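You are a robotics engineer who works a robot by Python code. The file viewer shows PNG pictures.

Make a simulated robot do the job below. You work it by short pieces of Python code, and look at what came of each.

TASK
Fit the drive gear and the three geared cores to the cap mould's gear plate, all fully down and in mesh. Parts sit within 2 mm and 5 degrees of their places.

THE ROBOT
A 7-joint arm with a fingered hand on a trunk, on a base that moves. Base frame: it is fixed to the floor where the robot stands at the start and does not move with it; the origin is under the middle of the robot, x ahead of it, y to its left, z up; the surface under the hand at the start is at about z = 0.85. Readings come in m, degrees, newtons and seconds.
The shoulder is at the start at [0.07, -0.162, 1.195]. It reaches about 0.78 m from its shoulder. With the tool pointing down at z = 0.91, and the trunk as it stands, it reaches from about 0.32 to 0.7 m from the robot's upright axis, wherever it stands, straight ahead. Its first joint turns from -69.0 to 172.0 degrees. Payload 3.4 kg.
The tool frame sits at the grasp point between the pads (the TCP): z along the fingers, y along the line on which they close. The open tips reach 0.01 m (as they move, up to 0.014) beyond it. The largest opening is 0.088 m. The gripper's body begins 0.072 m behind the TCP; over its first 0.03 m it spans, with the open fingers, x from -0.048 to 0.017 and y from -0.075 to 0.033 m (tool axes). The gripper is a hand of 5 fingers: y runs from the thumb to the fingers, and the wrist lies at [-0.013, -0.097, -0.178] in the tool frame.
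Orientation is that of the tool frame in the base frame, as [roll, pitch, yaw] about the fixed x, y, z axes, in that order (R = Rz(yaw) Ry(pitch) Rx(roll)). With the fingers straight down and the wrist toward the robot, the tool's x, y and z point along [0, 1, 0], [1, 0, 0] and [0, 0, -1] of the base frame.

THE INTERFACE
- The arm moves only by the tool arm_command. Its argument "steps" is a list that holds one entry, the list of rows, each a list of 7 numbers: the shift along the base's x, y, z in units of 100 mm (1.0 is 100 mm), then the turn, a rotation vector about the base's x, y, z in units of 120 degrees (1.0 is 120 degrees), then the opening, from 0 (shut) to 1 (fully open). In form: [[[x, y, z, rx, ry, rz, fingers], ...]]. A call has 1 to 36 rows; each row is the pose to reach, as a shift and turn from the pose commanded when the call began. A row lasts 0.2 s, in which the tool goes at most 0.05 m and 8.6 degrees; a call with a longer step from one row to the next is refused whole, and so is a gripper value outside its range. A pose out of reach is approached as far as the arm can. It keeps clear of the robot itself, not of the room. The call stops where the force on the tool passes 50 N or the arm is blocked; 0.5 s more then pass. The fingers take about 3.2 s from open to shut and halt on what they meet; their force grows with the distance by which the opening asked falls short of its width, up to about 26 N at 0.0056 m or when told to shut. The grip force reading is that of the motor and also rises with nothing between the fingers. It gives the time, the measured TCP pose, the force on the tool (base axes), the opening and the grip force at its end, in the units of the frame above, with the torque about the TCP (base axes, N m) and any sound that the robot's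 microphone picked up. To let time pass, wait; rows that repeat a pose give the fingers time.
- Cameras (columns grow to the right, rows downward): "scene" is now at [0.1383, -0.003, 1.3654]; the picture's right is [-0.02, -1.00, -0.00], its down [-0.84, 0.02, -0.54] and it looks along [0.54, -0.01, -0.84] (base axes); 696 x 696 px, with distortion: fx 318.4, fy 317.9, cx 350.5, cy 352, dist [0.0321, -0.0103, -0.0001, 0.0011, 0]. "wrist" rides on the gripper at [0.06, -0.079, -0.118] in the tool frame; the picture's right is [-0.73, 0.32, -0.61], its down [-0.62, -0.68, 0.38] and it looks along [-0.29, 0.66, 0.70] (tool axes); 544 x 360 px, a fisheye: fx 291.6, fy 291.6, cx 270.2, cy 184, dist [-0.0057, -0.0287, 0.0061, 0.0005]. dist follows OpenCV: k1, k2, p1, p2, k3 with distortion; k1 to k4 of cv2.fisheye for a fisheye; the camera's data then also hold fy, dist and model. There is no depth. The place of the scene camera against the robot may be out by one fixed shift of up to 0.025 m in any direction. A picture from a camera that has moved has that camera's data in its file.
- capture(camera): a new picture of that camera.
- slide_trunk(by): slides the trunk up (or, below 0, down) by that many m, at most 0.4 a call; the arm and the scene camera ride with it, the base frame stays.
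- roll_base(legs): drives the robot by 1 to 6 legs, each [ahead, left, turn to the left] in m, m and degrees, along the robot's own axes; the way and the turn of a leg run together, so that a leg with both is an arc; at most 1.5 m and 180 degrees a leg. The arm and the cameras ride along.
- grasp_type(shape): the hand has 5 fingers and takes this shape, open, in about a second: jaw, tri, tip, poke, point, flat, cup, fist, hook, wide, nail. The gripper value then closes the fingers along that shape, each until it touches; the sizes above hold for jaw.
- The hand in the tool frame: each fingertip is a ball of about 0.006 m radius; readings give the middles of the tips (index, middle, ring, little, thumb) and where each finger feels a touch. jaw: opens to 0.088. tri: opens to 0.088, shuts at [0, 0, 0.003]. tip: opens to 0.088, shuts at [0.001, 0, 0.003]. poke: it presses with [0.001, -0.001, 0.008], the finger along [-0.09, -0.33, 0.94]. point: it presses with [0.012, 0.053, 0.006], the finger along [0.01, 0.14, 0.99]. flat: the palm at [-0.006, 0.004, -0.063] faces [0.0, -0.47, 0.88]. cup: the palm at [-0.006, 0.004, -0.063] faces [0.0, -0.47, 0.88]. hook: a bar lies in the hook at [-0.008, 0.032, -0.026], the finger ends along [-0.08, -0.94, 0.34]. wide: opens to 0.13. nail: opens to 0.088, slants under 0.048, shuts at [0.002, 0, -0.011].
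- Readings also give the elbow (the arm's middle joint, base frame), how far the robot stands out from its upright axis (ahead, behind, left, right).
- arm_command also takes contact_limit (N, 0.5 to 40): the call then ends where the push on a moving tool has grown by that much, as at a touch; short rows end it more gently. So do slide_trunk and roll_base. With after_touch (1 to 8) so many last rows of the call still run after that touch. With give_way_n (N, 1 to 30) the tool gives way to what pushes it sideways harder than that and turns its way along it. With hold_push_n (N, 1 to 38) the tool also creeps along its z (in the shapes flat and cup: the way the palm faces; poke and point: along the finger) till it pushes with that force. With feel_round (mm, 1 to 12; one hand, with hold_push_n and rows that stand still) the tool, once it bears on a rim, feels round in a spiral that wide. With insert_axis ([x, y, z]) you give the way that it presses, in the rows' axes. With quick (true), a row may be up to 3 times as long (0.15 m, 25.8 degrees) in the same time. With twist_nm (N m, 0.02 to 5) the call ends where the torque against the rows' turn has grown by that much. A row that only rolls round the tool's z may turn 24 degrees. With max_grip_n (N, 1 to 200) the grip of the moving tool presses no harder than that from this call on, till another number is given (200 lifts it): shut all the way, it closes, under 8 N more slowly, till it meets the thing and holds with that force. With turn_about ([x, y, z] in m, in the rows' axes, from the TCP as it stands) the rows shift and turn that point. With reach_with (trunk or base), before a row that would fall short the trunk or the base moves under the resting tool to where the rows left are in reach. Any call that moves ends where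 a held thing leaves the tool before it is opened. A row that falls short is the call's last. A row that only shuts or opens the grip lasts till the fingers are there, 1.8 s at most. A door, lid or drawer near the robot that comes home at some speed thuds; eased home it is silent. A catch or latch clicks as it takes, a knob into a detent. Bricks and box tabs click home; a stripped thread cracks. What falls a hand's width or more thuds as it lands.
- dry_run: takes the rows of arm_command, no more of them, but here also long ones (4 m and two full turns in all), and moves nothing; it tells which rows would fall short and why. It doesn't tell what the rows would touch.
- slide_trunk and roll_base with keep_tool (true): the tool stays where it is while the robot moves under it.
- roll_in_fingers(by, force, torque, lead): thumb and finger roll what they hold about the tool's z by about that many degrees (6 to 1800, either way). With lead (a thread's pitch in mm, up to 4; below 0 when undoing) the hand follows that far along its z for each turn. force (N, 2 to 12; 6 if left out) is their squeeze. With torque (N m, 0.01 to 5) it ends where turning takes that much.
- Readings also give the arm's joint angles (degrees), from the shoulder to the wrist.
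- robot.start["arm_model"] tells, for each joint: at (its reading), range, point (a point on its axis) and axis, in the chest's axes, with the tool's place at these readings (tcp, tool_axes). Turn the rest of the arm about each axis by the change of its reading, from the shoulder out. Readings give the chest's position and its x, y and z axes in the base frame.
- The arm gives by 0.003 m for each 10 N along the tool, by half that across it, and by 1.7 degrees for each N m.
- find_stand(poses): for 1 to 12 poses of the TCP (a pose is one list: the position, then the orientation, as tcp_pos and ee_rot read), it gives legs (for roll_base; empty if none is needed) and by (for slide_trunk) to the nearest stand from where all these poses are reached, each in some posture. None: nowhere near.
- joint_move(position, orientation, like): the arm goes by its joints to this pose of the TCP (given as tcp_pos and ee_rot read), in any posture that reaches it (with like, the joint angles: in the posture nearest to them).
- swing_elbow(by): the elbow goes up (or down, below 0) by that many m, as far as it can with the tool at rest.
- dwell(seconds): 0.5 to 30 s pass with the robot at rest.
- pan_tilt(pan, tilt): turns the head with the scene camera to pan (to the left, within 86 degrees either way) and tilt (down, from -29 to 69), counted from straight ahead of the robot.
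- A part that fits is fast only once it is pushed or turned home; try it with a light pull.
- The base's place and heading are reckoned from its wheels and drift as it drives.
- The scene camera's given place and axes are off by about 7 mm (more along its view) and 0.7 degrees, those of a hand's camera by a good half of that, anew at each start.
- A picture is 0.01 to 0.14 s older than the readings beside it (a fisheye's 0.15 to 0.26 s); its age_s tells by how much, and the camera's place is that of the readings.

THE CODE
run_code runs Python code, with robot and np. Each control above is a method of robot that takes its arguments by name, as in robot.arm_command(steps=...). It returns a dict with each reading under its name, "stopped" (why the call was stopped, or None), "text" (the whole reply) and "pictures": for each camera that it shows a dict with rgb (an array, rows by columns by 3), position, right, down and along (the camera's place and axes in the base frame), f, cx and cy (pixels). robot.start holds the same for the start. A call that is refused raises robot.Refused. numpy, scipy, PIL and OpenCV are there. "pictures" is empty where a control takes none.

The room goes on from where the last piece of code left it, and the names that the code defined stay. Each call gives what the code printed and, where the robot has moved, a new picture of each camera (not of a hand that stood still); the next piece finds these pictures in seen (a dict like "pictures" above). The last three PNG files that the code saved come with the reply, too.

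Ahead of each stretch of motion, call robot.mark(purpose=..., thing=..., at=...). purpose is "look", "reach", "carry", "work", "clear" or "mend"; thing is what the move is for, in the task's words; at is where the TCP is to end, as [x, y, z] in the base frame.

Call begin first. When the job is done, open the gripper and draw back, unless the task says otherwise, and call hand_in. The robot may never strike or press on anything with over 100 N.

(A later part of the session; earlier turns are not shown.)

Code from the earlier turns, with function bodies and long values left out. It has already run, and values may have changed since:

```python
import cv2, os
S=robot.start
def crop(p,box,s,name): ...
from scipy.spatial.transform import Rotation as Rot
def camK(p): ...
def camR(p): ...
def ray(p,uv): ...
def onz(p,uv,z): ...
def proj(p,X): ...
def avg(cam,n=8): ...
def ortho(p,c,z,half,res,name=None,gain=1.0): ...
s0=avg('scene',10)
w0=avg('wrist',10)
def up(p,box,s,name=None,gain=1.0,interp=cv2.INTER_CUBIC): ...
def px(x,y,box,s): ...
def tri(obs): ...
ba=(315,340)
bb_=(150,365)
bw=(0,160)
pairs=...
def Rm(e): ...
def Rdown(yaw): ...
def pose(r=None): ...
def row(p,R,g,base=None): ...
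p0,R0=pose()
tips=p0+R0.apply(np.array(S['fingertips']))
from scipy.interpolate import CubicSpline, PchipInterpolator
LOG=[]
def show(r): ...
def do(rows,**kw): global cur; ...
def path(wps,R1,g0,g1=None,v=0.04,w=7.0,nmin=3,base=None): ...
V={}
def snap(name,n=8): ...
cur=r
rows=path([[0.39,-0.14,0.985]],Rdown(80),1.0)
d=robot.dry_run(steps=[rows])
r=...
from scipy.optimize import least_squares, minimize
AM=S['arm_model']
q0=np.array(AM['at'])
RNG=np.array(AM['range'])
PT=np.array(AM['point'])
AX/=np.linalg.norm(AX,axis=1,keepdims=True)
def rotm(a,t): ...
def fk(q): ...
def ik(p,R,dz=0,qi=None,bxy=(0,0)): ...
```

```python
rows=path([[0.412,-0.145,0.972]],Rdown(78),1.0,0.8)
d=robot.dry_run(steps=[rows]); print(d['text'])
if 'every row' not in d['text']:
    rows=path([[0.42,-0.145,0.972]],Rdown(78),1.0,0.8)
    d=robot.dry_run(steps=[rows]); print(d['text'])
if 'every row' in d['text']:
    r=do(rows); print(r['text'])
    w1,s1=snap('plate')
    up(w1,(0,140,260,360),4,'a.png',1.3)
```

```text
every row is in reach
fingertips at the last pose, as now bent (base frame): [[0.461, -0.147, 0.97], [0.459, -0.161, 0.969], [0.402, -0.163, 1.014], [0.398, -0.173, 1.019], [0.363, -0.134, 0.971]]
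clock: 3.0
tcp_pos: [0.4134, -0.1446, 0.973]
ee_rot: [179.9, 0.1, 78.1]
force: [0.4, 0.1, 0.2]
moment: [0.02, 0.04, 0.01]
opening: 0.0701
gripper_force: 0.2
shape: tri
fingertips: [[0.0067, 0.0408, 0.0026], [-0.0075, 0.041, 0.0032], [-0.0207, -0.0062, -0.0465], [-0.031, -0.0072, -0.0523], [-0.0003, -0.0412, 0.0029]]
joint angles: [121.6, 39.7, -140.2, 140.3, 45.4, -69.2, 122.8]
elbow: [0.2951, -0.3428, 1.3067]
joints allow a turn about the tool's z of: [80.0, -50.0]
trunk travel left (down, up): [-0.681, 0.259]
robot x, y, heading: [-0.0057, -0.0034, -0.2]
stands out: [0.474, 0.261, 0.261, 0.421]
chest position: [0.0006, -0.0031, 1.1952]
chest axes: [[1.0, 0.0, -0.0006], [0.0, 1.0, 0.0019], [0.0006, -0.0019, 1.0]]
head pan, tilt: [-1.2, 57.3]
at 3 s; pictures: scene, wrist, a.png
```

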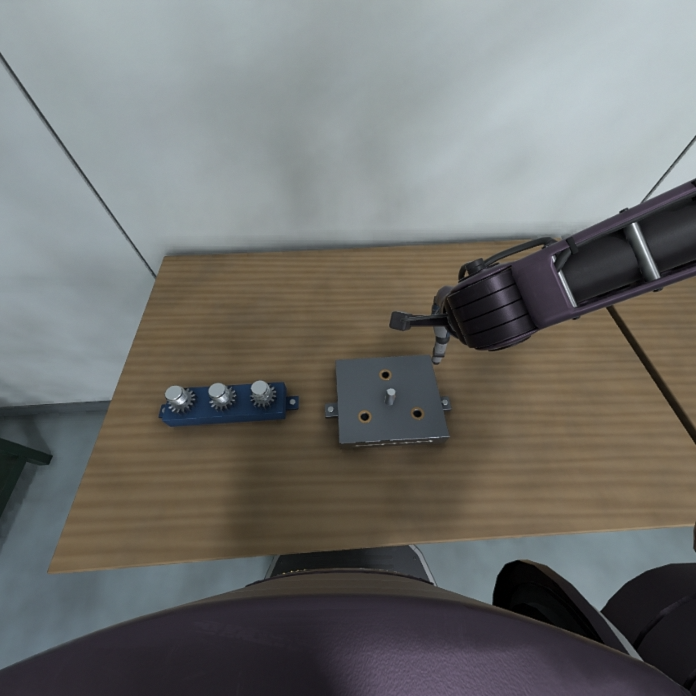

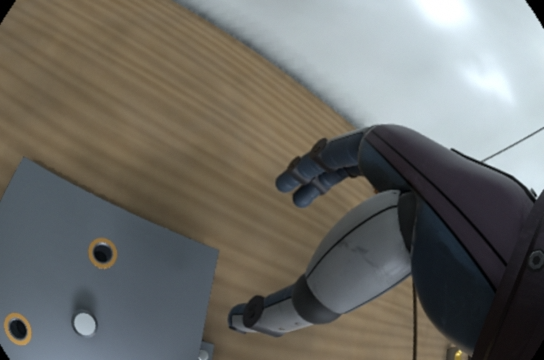

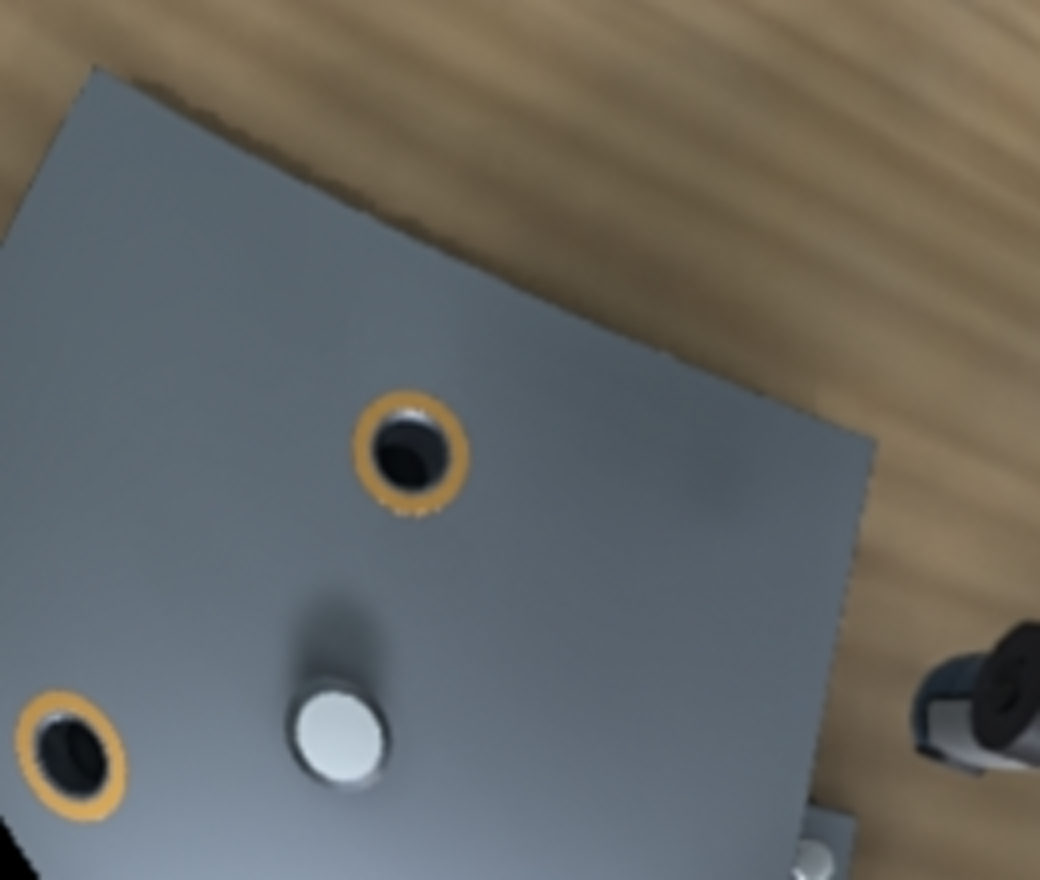

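```python
w1=avg('wrist',20); V['plate']['w']=w1
b1=(0,140)
print('corner ww',tri([(w0,px(730,467,bw,4)),(w1,px(95,66,b1,4))]))
print('corner sw',tri([(s0,px(152,144,ba,7)),(w1,px(95,66,b1,4))]))
print('corner2 sw',tri([(s0,px(808,104,ba,7)),(w1,px(877,440,b1,4))]))
print('bA sw',tri([(s0,px(497,243,ba,7)),(w1,px(411,453,b1,4))]))
print('bB sw',tri([(s0,px(353,536,ba,7)),(w1,px(71,756,b1,4))]))
print('shaft sw',tri([(s0,px(538,363,ba,7)),(w1,px(340,736,b1,4))]))
c=onz(w1,px(340,736,b1,4),0.92);print(c,w1['position'])
ortho(w1,c,0.92,0.02,0.00005,'a.png',1.2)
ortho(w1,(0.37,-0.06),0.885,0.1,0.0002,'b.png',1.3)
```

```text
corner ww (array([0.4217, 0.0134, 0.887 ]), [array([-0.1,  0.1]), array([ 0.1, -0.2])])
corner sw (array([0.4237, 0.0148, 0.889 ]), [array([0.9, 1.6]), array([ 0. , -4.6])])
corner2 sw (array([ 0.4166, -0.1404,  0.9212]), [array([ 0.8, -0.7]), array([-2.4,  0.5])])
bA sw (array([ 0.3889, -0.0696,  0.9016]), [array([2.4, 0.7]), array([-4.7, -4.7])])
bB sw (array([ 0.3178, -0.0329,  0.8979]), [array([2.9, 1.1]), array([-5.3, -6. ])])
shaft sw (array([ 0.3429, -0.072 ,  0.9338]), [array([2.9, 0.4]), array([-7.2, -5.1])])
[ 0.3415 -0.0769  0.92  ] [ 0.3479 -0.069   1.0894]
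at 3 s; pictures: a.png, b.png
```

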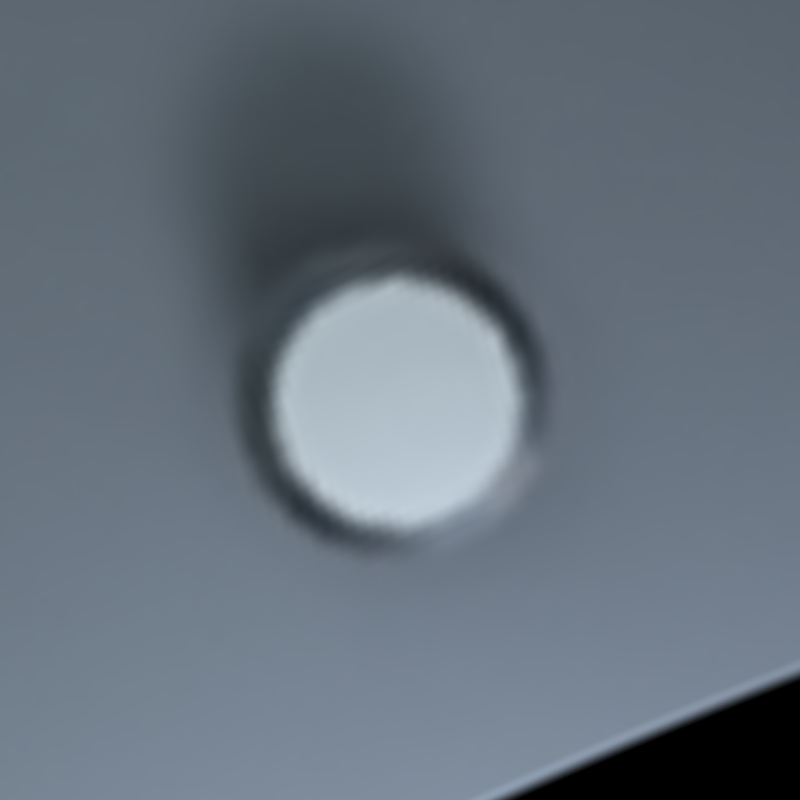

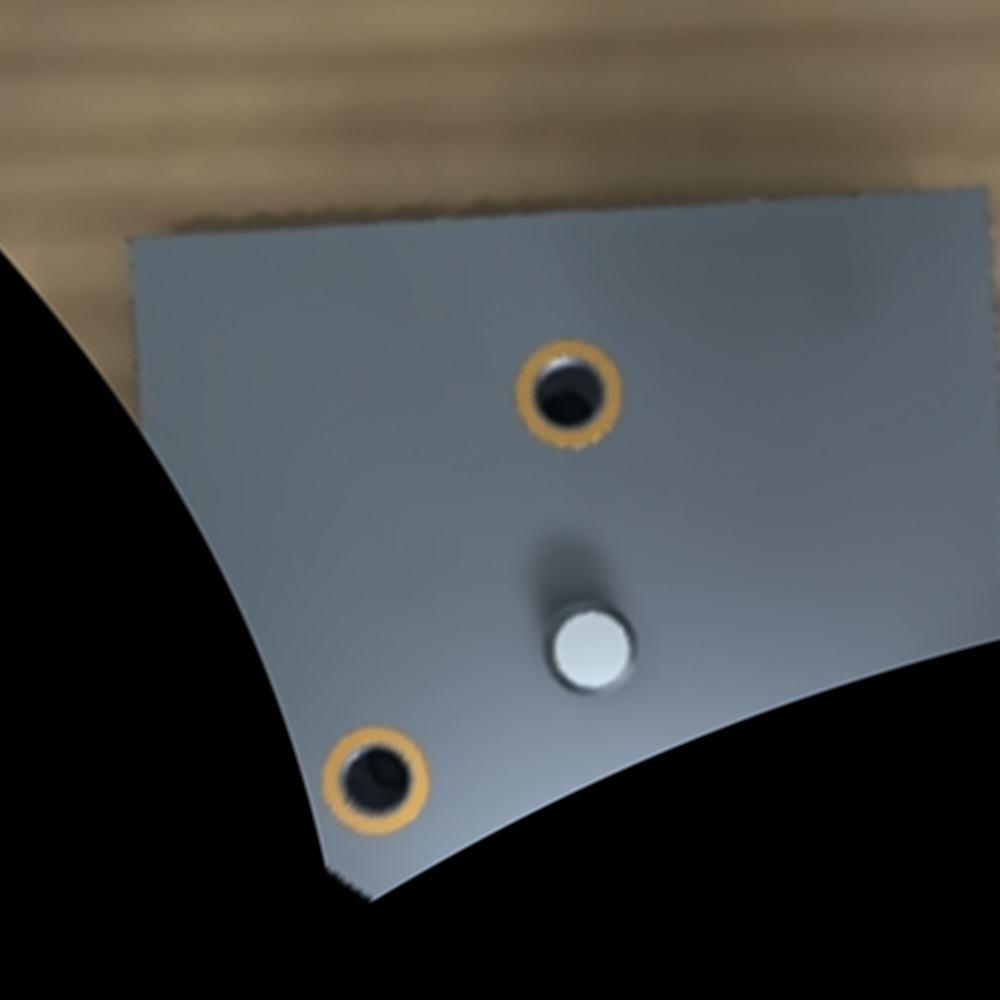

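```python
from scipy import ndimage as ndi
def orthof(p,c,z,half,res):
    n=int(round(2*half/res)); g=(np.arange(n)-n/2+.5)*res
    X=c[0]-g[:,None]+0*g[None,:]; Y=c[1]-g[None,:]+0*g[:,None]
    uv=proj(p,np.c_[X.ravel(),Y.ravel(),np.full(n*n,z)]).reshape(n,n,2).astype(np.float32)
    return cv2.remap(p.get('rgbf',p['rgb']).astype(np.float32),uv[...,0],uv[...,1],cv2.INTER_LINEAR),X,Y
def samp(img,uv):
    return ndi.map_coordinates(img,[uv[:,1],uv[:,0]],order=3,mode='nearest')
def chan(p,kind):
    a=p.get('rgbf',p['rgb']).astype(float)
    return a[...,0]-a[...,2] if kind=='or' else a.mean(2)
def circfit(p,uv,z,r,kind='or',sign=-1,win=0.002,angs=None,it=3,verbose=False):
    # edge of a level circle; sign: -1 where the channel falls outward
    img=chan(p,kind); c=onz(p,uv,z)[:2]; A=np.radians(np.arange(0,360,5) if angs is None else np.array(angs))
    for k in range(it):
        rr=r+np.linspace(-win,win,81)
        X=np.stack([c[0]+np.cos(A)[:,None]*rr,c[1]+np.sin(A)[:,None]*rr,np.full((len(A),81),z)],-1)
        v=samp(img,proj(p,X.reshape(-1,3))).reshape(len(A),81)
        g=ndi.gaussian_filter1d(v,3,axis=1,order=1,mode='nearest'); g=np.abs(g) if sign==0 else g*sign
        i=g.argmax(1); E=X[np.arange(len(A)),i,:2]
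        s=least_squares(lambda x:(np.linalg.norm(E-x[:2],axis=1)-x[2])*1000,[c[0],c[1],r],loss='soft_l1',f_scale=0.1,x_scale=1e-3); c=s.x[:2]; r=s.x[2]
    if verbose: print('c',c,'r',round(r*1000,2),'rms',s.fun.std().round(2))
    return proj(p,[c[0],c[1],z])[0],np.r_[c,z],r
OBS=[] # (view,cam,point,uv,sigma)
def ob(v,c,n,uv,s=0.5): 
    global OBS
    OBS=[o for o in OBS if o[:3]!=(v,c,n)]+[(v,c,n,np.array(uv,float),s)]
for k,(a,b) in pairs.items():
    ob('start','s',k,a,0.6 if k!='tab' else 1.5); ob('start','w',k,b,0.6 if k!='tab' else 1.5)
for n,uv in (('A',(497,243)),('B',(353,536)),('C',(722,514))):
    for v in ('start','plate'):
        ob(v,'s',n,circfit(V[v]['s'],px(*uv,ba,7),0.885,0.0105,verbose=True)[0],0.2)
for n,uv in (('A',(411,453)),('B',(71,756))):
    ob('plate','w',n,circfit(w1,px(*uv,b1,4),0.885,0.0105,verbose=True)[0],0.3)
ob('plate','w','shaft',circfit(w1,px(340,736,b1,4),0.92,0.0062,'g',win=0.001,verbose=True)[0],0.3)
ob('start','s','shaft',px(538,363,ba,7),0.4)
ob('plate','w','corner',px(95,66,b1,4));ob('plate','w','corner2',px(877,440,b1,4));ob('start','s','corner2',px(808,104,ba,7))
ob('start','s','corner3',px(945,678,ba,7));ob('start','s','corner4',px(178,722,ba,7))
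ob('start','s','pscrew2',px(913,435,ba,7),0.7);ob('plate','w','pscrew2',px(813,862,b1,4),1.5)
for n,uv in (('c1',(170,192)),('c2',(474,174)),('c3',(772,156))):
    ob('start','s',n,circfit(s0,px(*uv,bb_,7),0.93,0.012,'g',verbose=True)[0],0.3)
for n in ('c2','c3'):
    ob('start','w',n,circfit(w0,pairs[n][1],0.93,0.012,'g',win=0.0015,verbose=True)[0],0.5)
up(w1,(265,140,345,220),12,'a.png',1.8)
up(s1,(380,300,470,375),11,'b.png',1.8)
up(w1,(430,330,490,360),12,'c.png',1.8)
p0,R0=pose(); tips=p0+R0.apply(np.array(cur['fingertips'])); print(proj(w1,tips),proj(s1,tips))
```

```text
c [ 0.3997 -0.0679] r 10.98 rms 0.11
c [ 0.3996 -0.0679] r 11.0 rms 0.13
c [ 0.3248 -0.0293] r 10.86 rms 0.1
c [ 0.3249 -0.0292] r 10.83 rms 0.09
c [ 0.3287 -0.1133] r 10.9 rms 0.1
c [ 0.3286 -0.1131] r 10.85 rms 0.16
c [ 0.3912 -0.0738] r 10.55 rms 0.05
c [ 0.3139 -0.0351] r 10.58 rms 0.05
c [ 0.3414 -0.0767] r 6.19 rms 0.06
c [0.3518 0.2573] r 11.86 rms 0.51
c [0.3547 0.1944] r 12.01 rms 0.46
c [0.3578 0.1312] r 11.71 rms 0.59
c [0.3468 0.1926] r 12.24 rms 0.49
c [0.3502 0.1282] r 12.73 rms 0.55
[[279.417  179.8054]
 [295.1246 194.243 ]
 [362.1877 247.7044]
 [385.1699 257.9693]
 [235.3585 308.4676]] [[436.8568 316.7414]
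 [445.9289 318.156 ]
 [463.9124 323.3721]
 [473.1049 322.3998]
 [439.2103 361.2595]]
at 3 s; pictures: a.png, b.png, c.png
```

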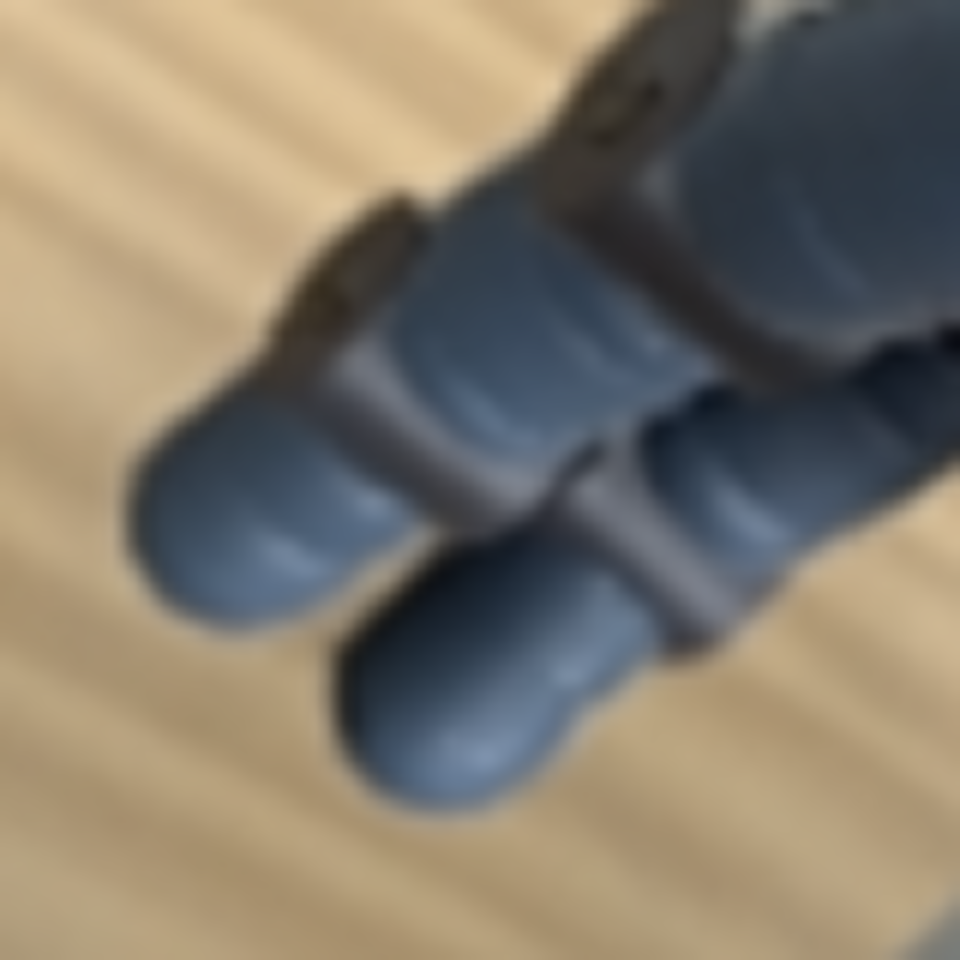

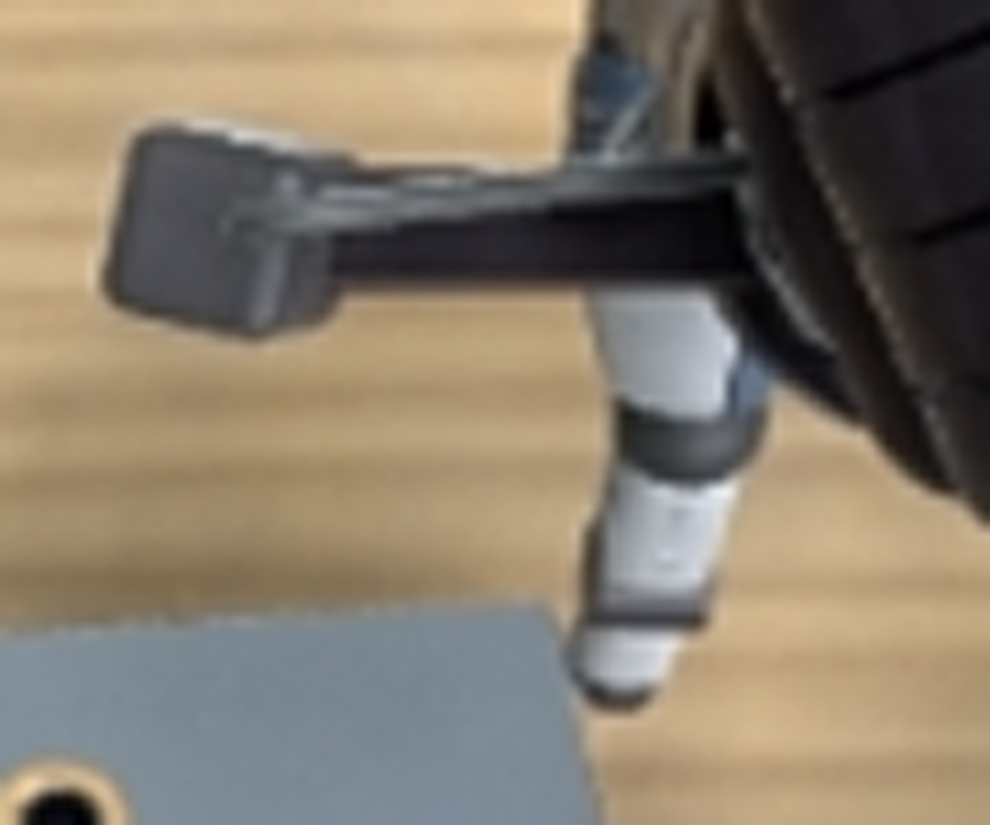

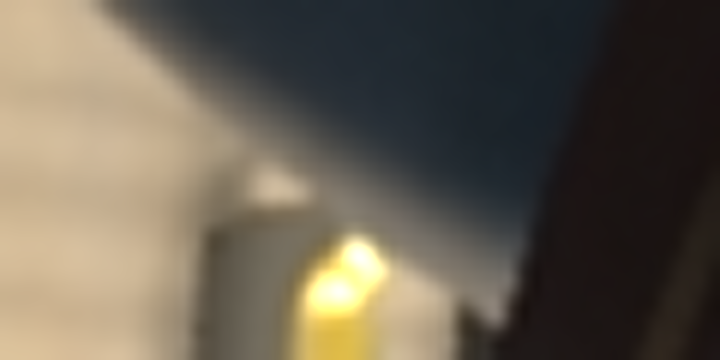

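```python
for v in V:
    p0,R0=pose(V[v]['r']); w=V[v]['w']
    print(v,R0.inv().apply(w['position']-p0),(R0.inv().as_matrix()@camR(w)).T.ravel())
rr=robot.capture(camera='wrist'); print(rr.keys(), rr['text'])
```

```text
start [ 0.0611 -0.0792 -0.1162] [-0.726   0.3257 -0.6057 -0.6253 -0.6793  0.3842 -0.2863  0.6576  0.6968]
plate [ 0.0603 -0.0795 -0.1166] [-0.7254  0.3251 -0.6067 -0.6252 -0.6798  0.3834 -0.2878  0.6574  0.6964]
dict_keys(['stopped', 'text', 'taken', 'pictures']) taken
at 3 s; pictures: none, as the robot has not moved
```

```python
TIP=[] # view, cam, finger index, uv, sigma
TIP+= [('start','w',0,(291.4,174.6),1.3),('start','w',1,(307.6,188.9),1.3),('start','w',2,(325.4,200.1),1.3),('plate','w',0,(284.5,182.9),1.3),('plate','w',1,(301.9,197.6),1.3),
       ('start','s',4,(300.3,314.3),1.2),('plate','s',4,(435.8,359.6),1.0)]
def cal(p,x=None,dv=None):
    x=CAL if x is None else x
    k=x[:6] if p['model']!='fisheye' else x[6:12]
    R=camR(p); q=dict(p); pos=np.array(p['position'])+R@k[:3]*1e-3; R=R@Rot.from_rotvec(np.radians(k[3:])).as_matrix()
    if dv is not None: pos=pos+dv[:3]*1e-3; R=Rot.from_rotvec(np.radians(dv[3:])).as_matrix()@R
    q['position']=pos;q['right'],q['down'],q['along']=R.T; return q
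CAL=np.zeros(12); PTS={}
LEVEL=[['A','B','C','corner','corner2','corner3','corner4'],['c1','c2','c3'],['rackFR','rackNR'],['pscrew','pscrew2']]
def extra(P):
    e=[]
    if all(k in P for k in 'ABC'):
        m=(P['A']+P['B']+P['C'])/3
        e+=list((m-P['shaft'])[:2]/1e-4)
        d=[np.linalg.norm((P[k]-m)[:2]) for k in 'ABC']; e+=[(d[0]-d[1])/1e-4,(d[0]-d[2])/1e-4]
    return e
def BA(verbose=True):
    global CAL,PTS,DV
    names=sorted({o[2] for o in OBS}); vs=sorted({o[:2] for o in OBS}|{o[:2] for o in TIP})
    X0=[]
    for n in names:
        o=[o for o in OBS if o[2]==n][0]; X0.append(PTS.get(n,onz(cal(V[o[0]][o[1]]),o[3],0.885))*1000)
    nv=len(vs)
    def f(x,rep=False):
        P={n:x[12+6*nv+3*i:15+6*nv+3*i]/1000 for i,n in enumerate(names)}
        C={v:cal(V[v[0]][v[1]],x[:12],x[12+6*i:18+6*i]) for i,v in enumerate(vs)}
        e=list(x[:12]/np.array([12,12,12,.5,.5,.5,3,3,4,.35,.35,.35]))+list((x[12:12+6*nv].reshape(-1,6)/np.array([.2,.2,.2,.04,.04,.04])).ravel())
        for v in vs:
            oo=[o for o in OBS if o[:2]==v]
            if not oo: continue
            d=proj(C[v],[P[o[2]] for o in oo])-np.array([o[3] for o in oo]); e+=list((d/np.array([o[4] for o in oo])[:,None]).ravel())
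            if rep: print(v,{o[2]:tuple(x_.round(1).tolist()) for o,x_ in zip(oo,d)})
        for v,c,i,uv,s in TIP:
            p0,R0=pose(V[v]['r']); d=proj(C[(v,c)],p0+R0.apply(V[v]['r']['fingertips'][i]))[0]-uv; e+=list(d/s)
            if rep: print('tip',v,c,i,d.round(1))
        for L in LEVEL:
            L=[k for k in L if k in P]; e+=[(P[k][2]-P[L[0]][2])/2e-4 for k in L[1:]]
        e+=extra(P)+[(P[n][2]-0.885)/0.2 for n in names]
        return np.array(e)
    s=least_squares(f,np.r_[CAL,np.zeros(6*nv),np.ravel(X0)],loss='soft_l1',f_scale=1.5,max_nfev=25)
    CAL=s.x[:12]; cov=np.linalg.pinv(s.jac.T@s.jac); sd=np.sqrt(np.diag(cov))
    PTS={n:s.x[12+6*nv+3*i:15+6*nv+3*i]/1000 for i,n in enumerate(names)}; DV={v:s.x[12+6*i:18+6*i] for i,v in enumerate(vs)}
    if verbose: f(s.x,True)
    print('CAL',CAL.round(2),'\nsd',sd[:12].round(2),'cost',s.cost)
    for i,n in enumerate(names): print(n,PTS[n],sd[12+6*nv+3*i:15+6*nv+3*i].round(1))
BA()
sc=cal(s0)
for z in (0.86,0.87,0.88,0.89): print(z,onz(sc,px(608,255,(523,252),24),z),onz(sc,px(505,400,(523,252),24),z))
```

```text
('plate', 's') {'A': (0.1, 0.1), 'B': (-0.0, -0.1), 'C': (-0.0, 0.0)}
('plate', 'w') {'A': (0.2, -0.1), 'B': (0.1, 0.6), 'shaft': (-0.4, -2.2), 'corner': (-0.2, 0.2), 'corner2': (-0.3, 0.0), 'pscrew2': (0.5, 5.7)}
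('start', 's') {'corner': (0.0, -0.8), 'pscrew': (-2.1, -1.4), 'rscrew': (-1.7, -2.7), 'tab': (-0.2, -0.9), 'rackFR': (-0.5, -0.4), 'rackNR': (-0.8, -0.4), 'A': (0.2, 0.1), 'B': (0.1, -0.1), 'C': (0.1, 0.1), 'shaft': (-1.5, 7.1), 'corner2': (0.5, -0.3), 'corner3': (-0.1, -0.1), 'corner4': (-0.1, -0.1), 'pscrew2': (-1.1, -1.3), 'c1': (-0.0, -0.1), 'c2': (-0.0, 1.1), 'c3': (0.3, 0.4)}
('start', 'w') {'corner': (0.2, -0.4), 'pscrew': (0.2, 2.6), 'rscrew': (0.1, 2.7), 'tab': (-2.3, 0.2), 'rackFR': (0.1, 0.3), 'rackNR': (0.2, 0.3), 'c2': (1.5, -10.3), 'c3': (-0.1, -13.8)}
tip start w 0 [1.6 2.1]
tip start w 1 [-0.3  0.6]
tip start w 2 [-0.7  1. ]
tip plate w 0 [ 0.6 -0.1]
tip plate w 1 [-1.1 -0.5]
tip start s 4 [1.1 1. ]
tip plate s 4 [ 0.8 -0.2]
CAL [ 1.76  1.29 -3.91 -0.12  0.1   0.16 -8.11 -2.23  3.11 -0.1   1.65  1.09] 
sd [2.73 2.56 3.39 0.32 0.35 0.32 1.84 0.86 2.7  0.26 0.53 0.42] cost 166.91566963976223
A [ 0.3965 -0.0709  0.8844] [2.2 1.4 2.9]
B [ 0.3217 -0.0317  0.8844] [2.1 1.3 2.9]
C [ 0.325  -0.1161  0.8845] [1.8 1.6 2.9]
c1 [0.3716 0.283  0.8855] [12.5 15.5 25. ]
c2 [0.3723 0.2128 0.8855] [11.7 11.7 25. ]
c3 [0.3769 0.1427 0.8855] [12.7  8.  25. ]
corner [0.4284 0.0142 0.8844] [2.8 1.5 2.9]
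corner2 [ 0.4354 -0.1543  0.8844] [2.3 1.8 2.9]
corner3 [ 0.2862 -0.1593  0.8844] [1.8 2.  2.9]
corner4 [0.2801 0.0086 0.8844] [2.3 1.6 2.9]
pscrew [0.3392 0.0264 0.8821] [4.  2.2 8.4]
pscrew2 [ 0.3467 -0.1625  0.8821] [4.1 3.7 8.4]
rackFR [0.3876 0.1039 0.8832] [3.2 1.8 4.7]
rackNR [0.3326 0.101  0.8832] [2.9 1.7 4.7]
rscrew [0.3559 0.0896 0.8818] [ 5.3  2.3 14.3]
shaft [ 0.3477 -0.073   0.8918] [2.  1.4 8. ]
tab [0.7063 0.3923 0.8855] [170.8 120.3 145.2]
0.86 [ 0.6902 -0.4647  0.86  ] [ 0.6712 -0.4486  0.86  ]
0.87 [ 0.6793 -0.4556  0.87  ] [ 0.6607 -0.4398  0.87  ]
0.88 [ 0.6683 -0.4466  0.88  ] [ 0.6501 -0.4311  0.88  ]
0.89 [ 0.6574 -0.4375  0.89  ] [ 0.6396 -0.4223  0.89  ]
at 3 s; pictures: none, as the robot has not moved
```

```python
def BA(verbose=True):
    global CAL,PTS,DV
    names=sorted({o[2] for o in OBS}); vs=sorted({o[:2] for o in OBS}|{o[:2] for o in TIP})
    X0=[]
    for n in names:
        o=[o for o in OBS if o[2]==n][0]; X0.append(PTS.get(n,onz(cal(V[o[0]][o[1]]),o[3],0.885))*1000)
    nv=len(vs)
    def f(x,rep=False):
        P={n:x[12+6*nv+3*i:15+6*nv+3*i]/1000 for i,n in enumerate(names)}
        C={v:cal(V[v[0]][v[1]],x[:12],x[12+6*i:18+6*i]) for i,v in enumerate(vs)}
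        e=list(x[:12]/np.array([12,12,12,.5,.5,.5,3,3,4,.35,.35,.35]))+list((x[12:12+6*nv].reshape(-1,6)/np.array([.2,.2,.2,.04,.04,.04])).ravel())
        for v in vs:
            oo=[o for o in OBS if o[:2]==v]
            if not oo: continue
            d=proj(C[v],[P[o[2]] for o in oo])-np.array([o[3] for o in oo]); e+=list((d/np.array([o[4] for o in oo])[:,None]).ravel())
            if rep: print(v,{o[2]:tuple(x_.round(1).tolist()) for o,x_ in zip(oo,d)})
        for v,c,i,uv,s in TIP:
            p0,R0=pose(V[v]['r']); d=proj(C[(v,c)],p0+R0.apply(V[v]['r']['fingertips'][i]))[0]-uv; e+=list(d/s)
            if rep: print('tip',v,c,i,d.round(1))
        for L in LEVEL:
            L=[k for k in L if k in P]; e+=[(P[k][2]-P[L[0]][2])/2e-4 for k in L[1:]]
        e+=extra(P)+[(P[n][2]-0.885)/0.2 for n in names]
        return np.array(e)
    s=least_squares(f,np.r_[CAL,np.zeros(6*nv),np.ravel(X0)],method='lm',diff_step=None,max_nfev=2500)
    CAL=s.x[:12]; cov=np.linalg.pinv(s.jac.T@s.jac); sd=np.sqrt(np.diag(cov))
    PTS={n:s.x[12+6*nv+3*i:15+6*nv+3*i]/1000 for i,n in enumerate(names)}; DV={v:s.x[12+6*i:18+6*i] for i,v in enumerate(vs)}
    if verbose: f(s.x,True)
    print('CAL',CAL.round(2),'\nsd',sd[:12].round(2),'cost',s.cost)
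    for i,n in enumerate(names): print(n,PTS[n],sd[12+6*nv+3*i:15+6*nv+3*i].round(1))
CAL=np.zeros(12)
BA()
sc=cal(s0)
for z in (0.86,0.87,0.88,0.89): print(z,onz(sc,px(608,255,(523,252),24),z),onz(sc,px(505,400,(523,252),24),z))
```

```text
('plate', 's') {'A': (-0.0, 0.0), 'B': (0.1, 0.1), 'C': (-0.0, -0.0)}
('plate', 'w') {'A': (0.0, -0.0), 'B': (-0.1, -0.1), 'shaft': (0.1, -0.0), 'corner': (-0.2, 0.1), 'corner2': (-0.1, 0.2), 'pscrew2': (-0.0, 0.1)}
('start', 's') {'corner': (-0.4, -0.6), 'pscrew': (-0.2, 0.2), 'rscrew': (-0.0, 0.0), 'tab': (0.0, 0.0), 'rackFR': (-0.4, 0.2), 'rackNR': (-0.4, 0.3), 'A': (0.0, 0.0), 'B': (0.0, 0.1), 'C': (-0.0, 0.0), 'shaft': (0.1, 0.0), 'corner2': (-0.0, -0.5), 'corner3': (0.0, 0.0), 'corner4': (-0.0, 0.0), 'pscrew2': (-0.0, -0.0), 'c1': (-0.0, 0.0), 'c2': (0.1, -0.1), 'c3': (0.2, 0.0)}
('start', 'w') {'corner': (0.6, 0.1), 'pscrew': (0.2, -0.1), 'rscrew': (0.0, -0.0), 'tab': (-0.0, -0.0), 'rackFR': (0.3, 0.0), 'rackNR': (0.4, -0.0), 'c2': (-0.3, 0.1), 'c3': (-0.3, -0.2)}
tip start w 0 [1.7 1.4]
tip start w 1 [-0.2  0.3]
tip start w 2 [-0.6  1.1]
tip plate w 0 [ 0.  -0.9]
tip plate w 1 [-1.6 -1. ]
tip start s 4 [ 0.2 -0.6]
tip plate s 4 [-0.7 -1.1]
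CAL [ 5.48  1.35 -8.18 -0.39 -0.22 -0.38 -3.6  -1.57  3.19 -0.1   0.26  0.16] 
sd [2.31 2.29 2.19 0.26 0.29 0.22 0.81 0.68 2.21 0.19 0.22 0.23] cost 11.918009762581475
A [ 0.3933 -0.072   0.8852] [1.6 1.1 2.1]
B [ 0.3177 -0.0336  0.8852] [1.5 1.  2.1]
C [ 0.3223 -0.1183  0.8852] [1.4 1.2 2.2]
c1 [0.3462 0.2597 0.9242] [2.3 1.9 3.3]
c2 [0.3498 0.1952 0.9242] [2.1 1.4 3.3]
c3 [0.3532 0.1304 0.9242] [2.  1.1 3.3]
corner [0.424  0.0143 0.8851] [1.9 1.2 2.1]
corner2 [ 0.4336 -0.1545  0.8851] [1.7 1.4 2.2]
corner3 [ 0.2837 -0.1624  0.8852] [1.5 1.5 2.2]
corner4 [0.2756 0.0062 0.8852] [1.7 1.3 2.2]
pscrew [0.3391 0.0225 0.8657] [1.9 1.3 3.5]
pscrew2 [ 0.3495 -0.1717  0.8657] [1.8 1.9 3.5]
rackFR [0.3831 0.1036 0.8803] [2.2 1.3 3.7]
rackNR [0.3277 0.0997 0.8803] [2.  1.2 3.7]
rscrew [0.3556 0.0895 0.8605] [2.2 1.3 4.5]
shaft [ 0.3445 -0.0746  0.9193] [1.5 1.1 2.5]
tab [0.6999 0.3972 0.8812] [103.9  77.1  92. ]
0.86 [ 0.6915 -0.4634  0.86  ] [ 0.6724 -0.4476  0.86  ]
0.87 [ 0.6806 -0.4545  0.87  ] [ 0.6619 -0.439   0.87  ]
0.88 [ 0.6696 -0.4456  0.88  ] [ 0.6513 -0.4304  0.88  ]
0.89 [ 0.6587 -0.4367  0.89  ] [ 0.6408 -0.4218  0.89  ]
at 3 s; pictures: none, as the robot has not moved
```

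```python
robot.mark(purpose='reach',thing='drive gear',at=[0.668,-0.444,0.877])
rows=path([[0.662,-0.441,1.02]],Rdown(58),0.8,0.65)
d=robot.dry_run(steps=[rows]); print(d['text'])
if 'every row' in d['text']:
    r=do(rows); print(r['text'])
    w2,s2=snap('g1')
    uv=proj(cal(w2),[0.668,-0.444,0.87])[0].astype(int); print(uv)
    b2=(uv[0]-50,min(uv[1]-50,260),uv[0]+50,min(uv[1]+50,360)); up(w2,b2,9,'a.png',1.3); print(b2)
```

```text
every row is in reach
fingertips at the last pose, as now bent (base frame): [[0.699, -0.456, 1.016], [0.692, -0.468, 1.016], [0.644, -0.455, 1.066], [0.638, -0.463, 1.071], [0.626, -0.419, 1.016]]
clock: 7.0
tcp_pos: [0.6611, -0.441, 1.02]
ee_rot: [-180.0, -0.3, 58.1]
force: [1.3, -0.4, -0.5]
moment: [0.03, -0.04, -0.02]
opening: 0.0585
gripper_force: 0.0
shape: tri
fingertips: [[0.0073, 0.0345, 0.0041], [-0.0075, 0.0339, 0.0031], [-0.0212, -0.0065, -0.0457], [-0.0304, -0.0074, -0.053], [-0.0008, -0.0348, 0.0026]]
joint angles: [99.3, 42.6, -115.8, 40.8, 88.6, -50.8, 35.9]
elbow: [0.3161, -0.3546, 1.2225]
joints allow a turn about the tool's z of: [30.0, -30.0]
trunk travel left (down, up): [-0.681, 0.259]
robot x, y, heading: [-0.0057, -0.0034, -0.2]
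stands out: [0.712, 0.261, 0.261, 0.496]
chest position: [0.0015, -0.0023, 1.1943]
chest axes: [[1.0, 0.0, -0.001], [0.0, 1.0, 0.0022], [0.001, -0.0022, 1.0]]
head pan, tilt: [-1.2, 57.3]
[176 269]
(np.int64(126), np.int64(219), np.int64(226), np.int64(319))
at 7 s; pictures: scene, wrist, a.png
```

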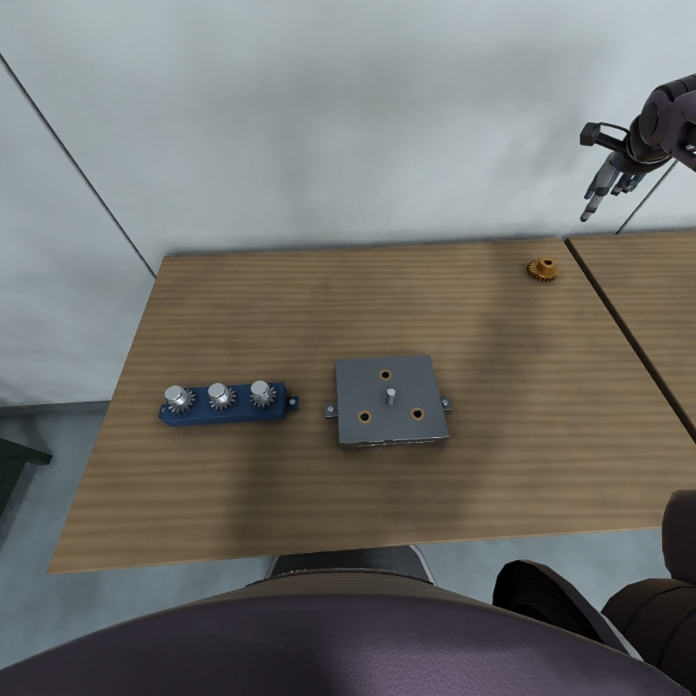

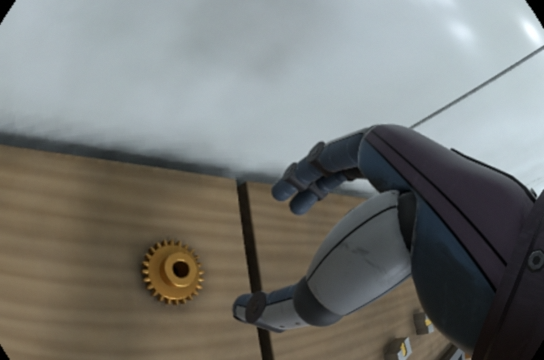

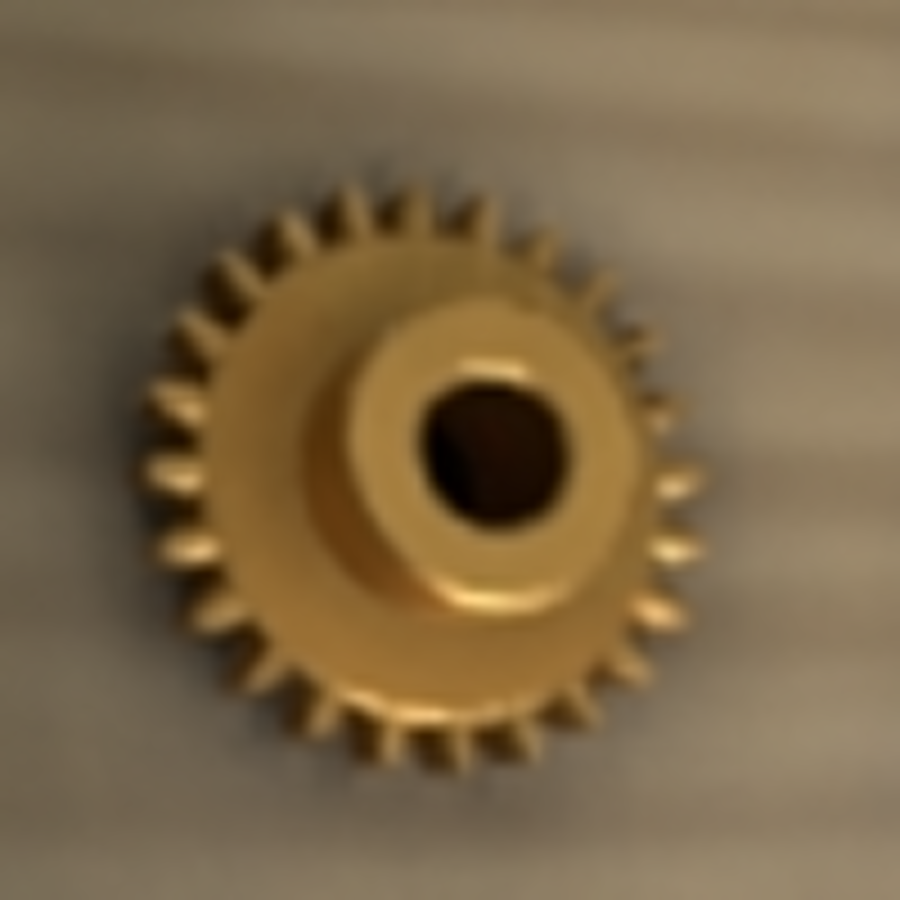

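```python
b2=(126,219)
X,e=tri([(cal(s0),px(608,250,(523,252),24)),(cal(w2),px(495,452,b2,9))]);print(X,e)
print(circfit(cal(w2),px(495,452,b2,9),X[2],0.008,'g',1,verbose=True))
ortho(cal(w2),X,X[2]-0.02,0.04,0.0001,'a.png',1.3)
up(w2,(370,280,490,360),8,'b.png',1.6)
up(s2,(560,160,660,240),9,'c.png',1.2)
p0,R0=pose(); tips=p0+R0.apply(np.array(cur['fingertips'])); print(proj(cal(w2),tips),proj(cal(s2),tips))
```

```text
[ 0.6672 -0.4431  0.8828] [array([-0.1, -0. ]), array([0.2, 0.1])]
c [ 0.6672 -0.4429] r 7.98 rms 0.17
(array([180.5317, 268.8746]), array([ 0.6672, -0.4429,  0.8828]), np.float64(0.007979056917034011))
[[278.5208 188.3186]
 [296.8949 203.6318]
 [369.8812 252.1918]
 [394.4286 260.0756]
 [247.5138 301.6772]] [[586.1575 195.7459]
 [595.0682 197.7887]
 [619.2853 184.7556]
 [628.7775 182.2394]
 [583.8334 216.5311]]
at 7 s; pictures: a.png, b.png, c.png
```

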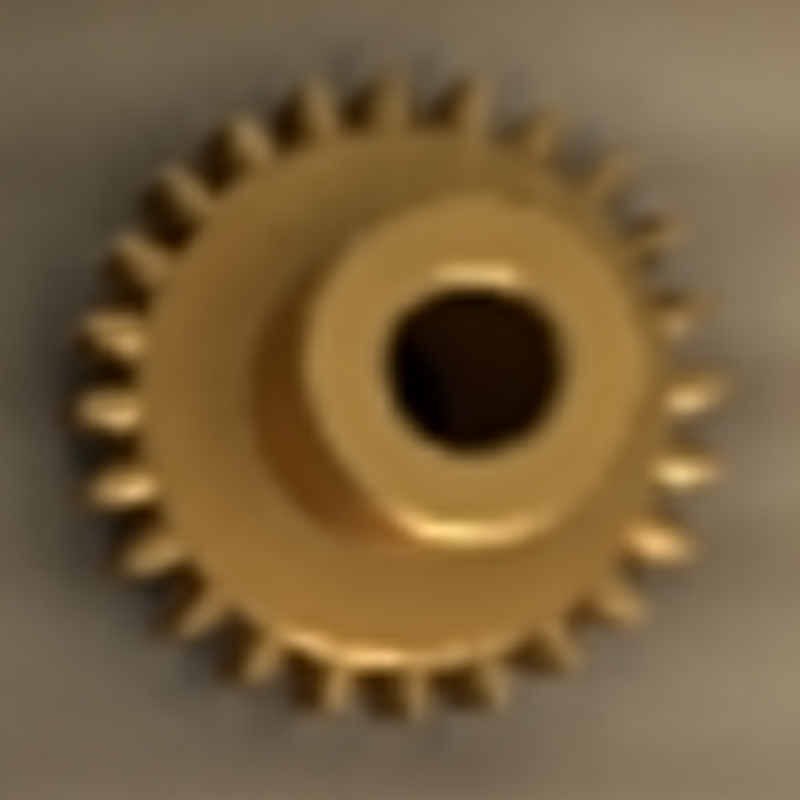

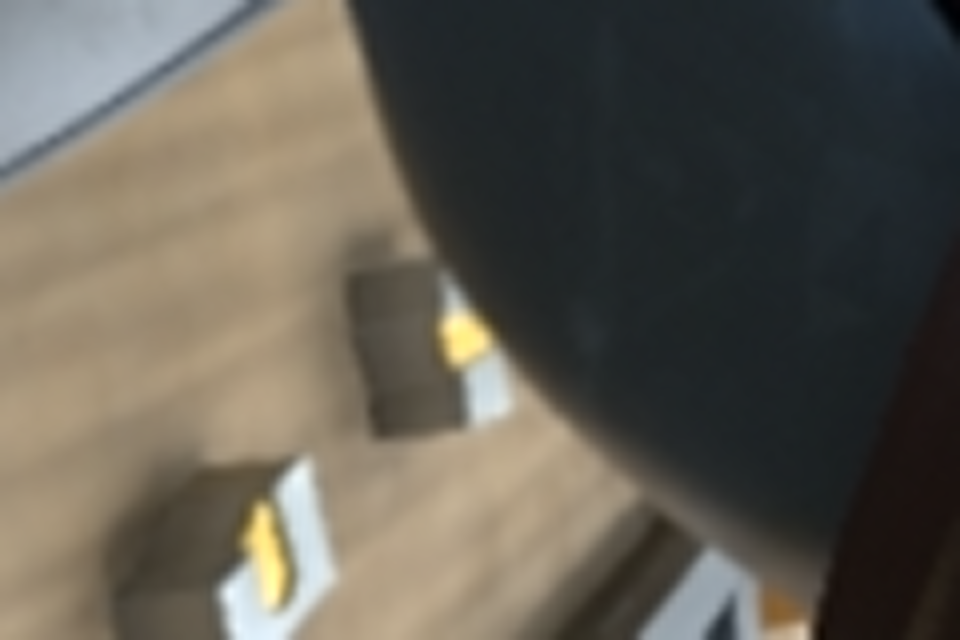

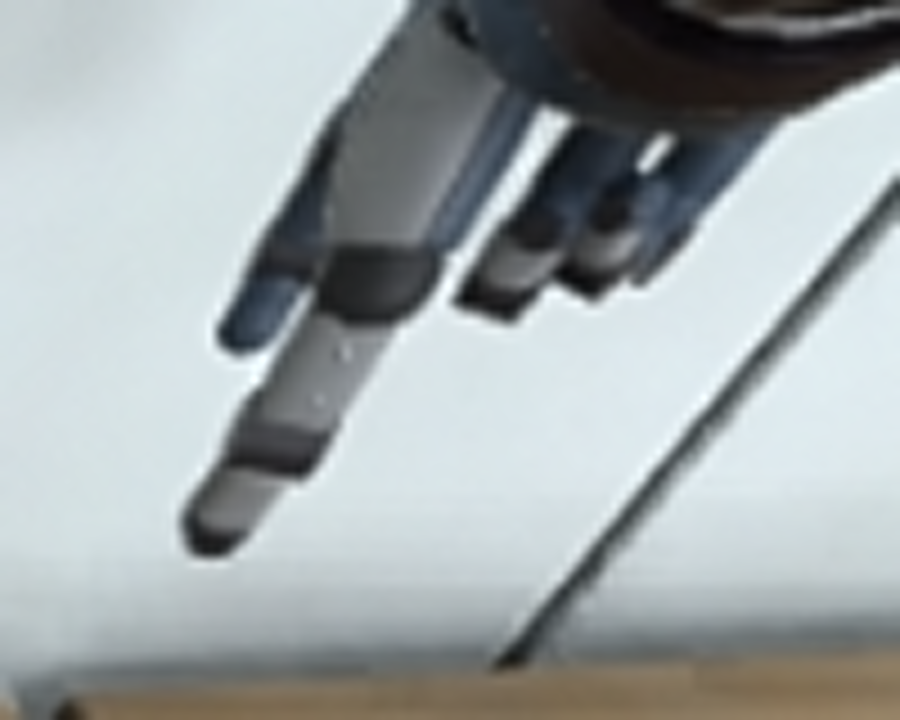

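```python
r=robot.slide_trunk(by=-0.1); cur=r; print(r['text'])
w3,s3=snap('g2')
X=np.array([0.6672,-0.4429,0.8828])
uv=proj(cal(w3),X)[0]; print(uv)
print(circfit(cal(w3),uv,X[2],0.008,'g',1,verbose=True))
ortho(cal(w3),X,X[2]-0.02,0.04,0.0001,'a.png',1.3)
ortho(cal(w3),X,X[2],0.04,0.0001,'b.png',1.3)
up(w3,(160,160,340,340),5,'c.png',1.5)
```

```text
clock: 8.8
tcp_pos: [0.6603, -0.4411, 0.9215]
ee_rot: [-180.0, -0.2, 58.1]
force: [0.3, 1.0, 0.0]
moment: [-0.01, 0.01, 0.0]
opening: 0.0585
gripper_force: 0.0
shape: tri
fingertips: [[0.0073, 0.0345, 0.0041], [-0.0075, 0.0339, 0.0031], [-0.0212, -0.0065, -0.0457], [-0.0304, -0.0074, -0.053], [-0.0008, -0.0348, 0.0026]]
joint angles: [100.5, 42.4, -118.3, 41.0, 90.5, -50.4, 35.9]
elbow: [0.3145, -0.3515, 1.1237]
trunk travel left (down, up): [-0.581, 0.359]
robot x, y, heading: [-0.0057, -0.0034, -0.2]
stands out: [0.711, 0.261, 0.261, 0.496]
chest position: [0.0013, -0.0018, 1.0926]
chest axes: [[1.0, 0.0, -0.0009], [0.0, 1.0, 0.002], [0.0009, -0.002, 1.0]]
head pan, tilt: [-1.2, 57.3]
[237.2913 246.1955]
c [ 0.6682 -0.4424] r 8.02 rms 0.17
(array([236.4865, 244.5638]), array([ 0.6682, -0.4424,  0.8828]), np.float64(0.008019698052000793))
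at 9 s; pictures: scene, wrist, a.png, b.png, c.png
```

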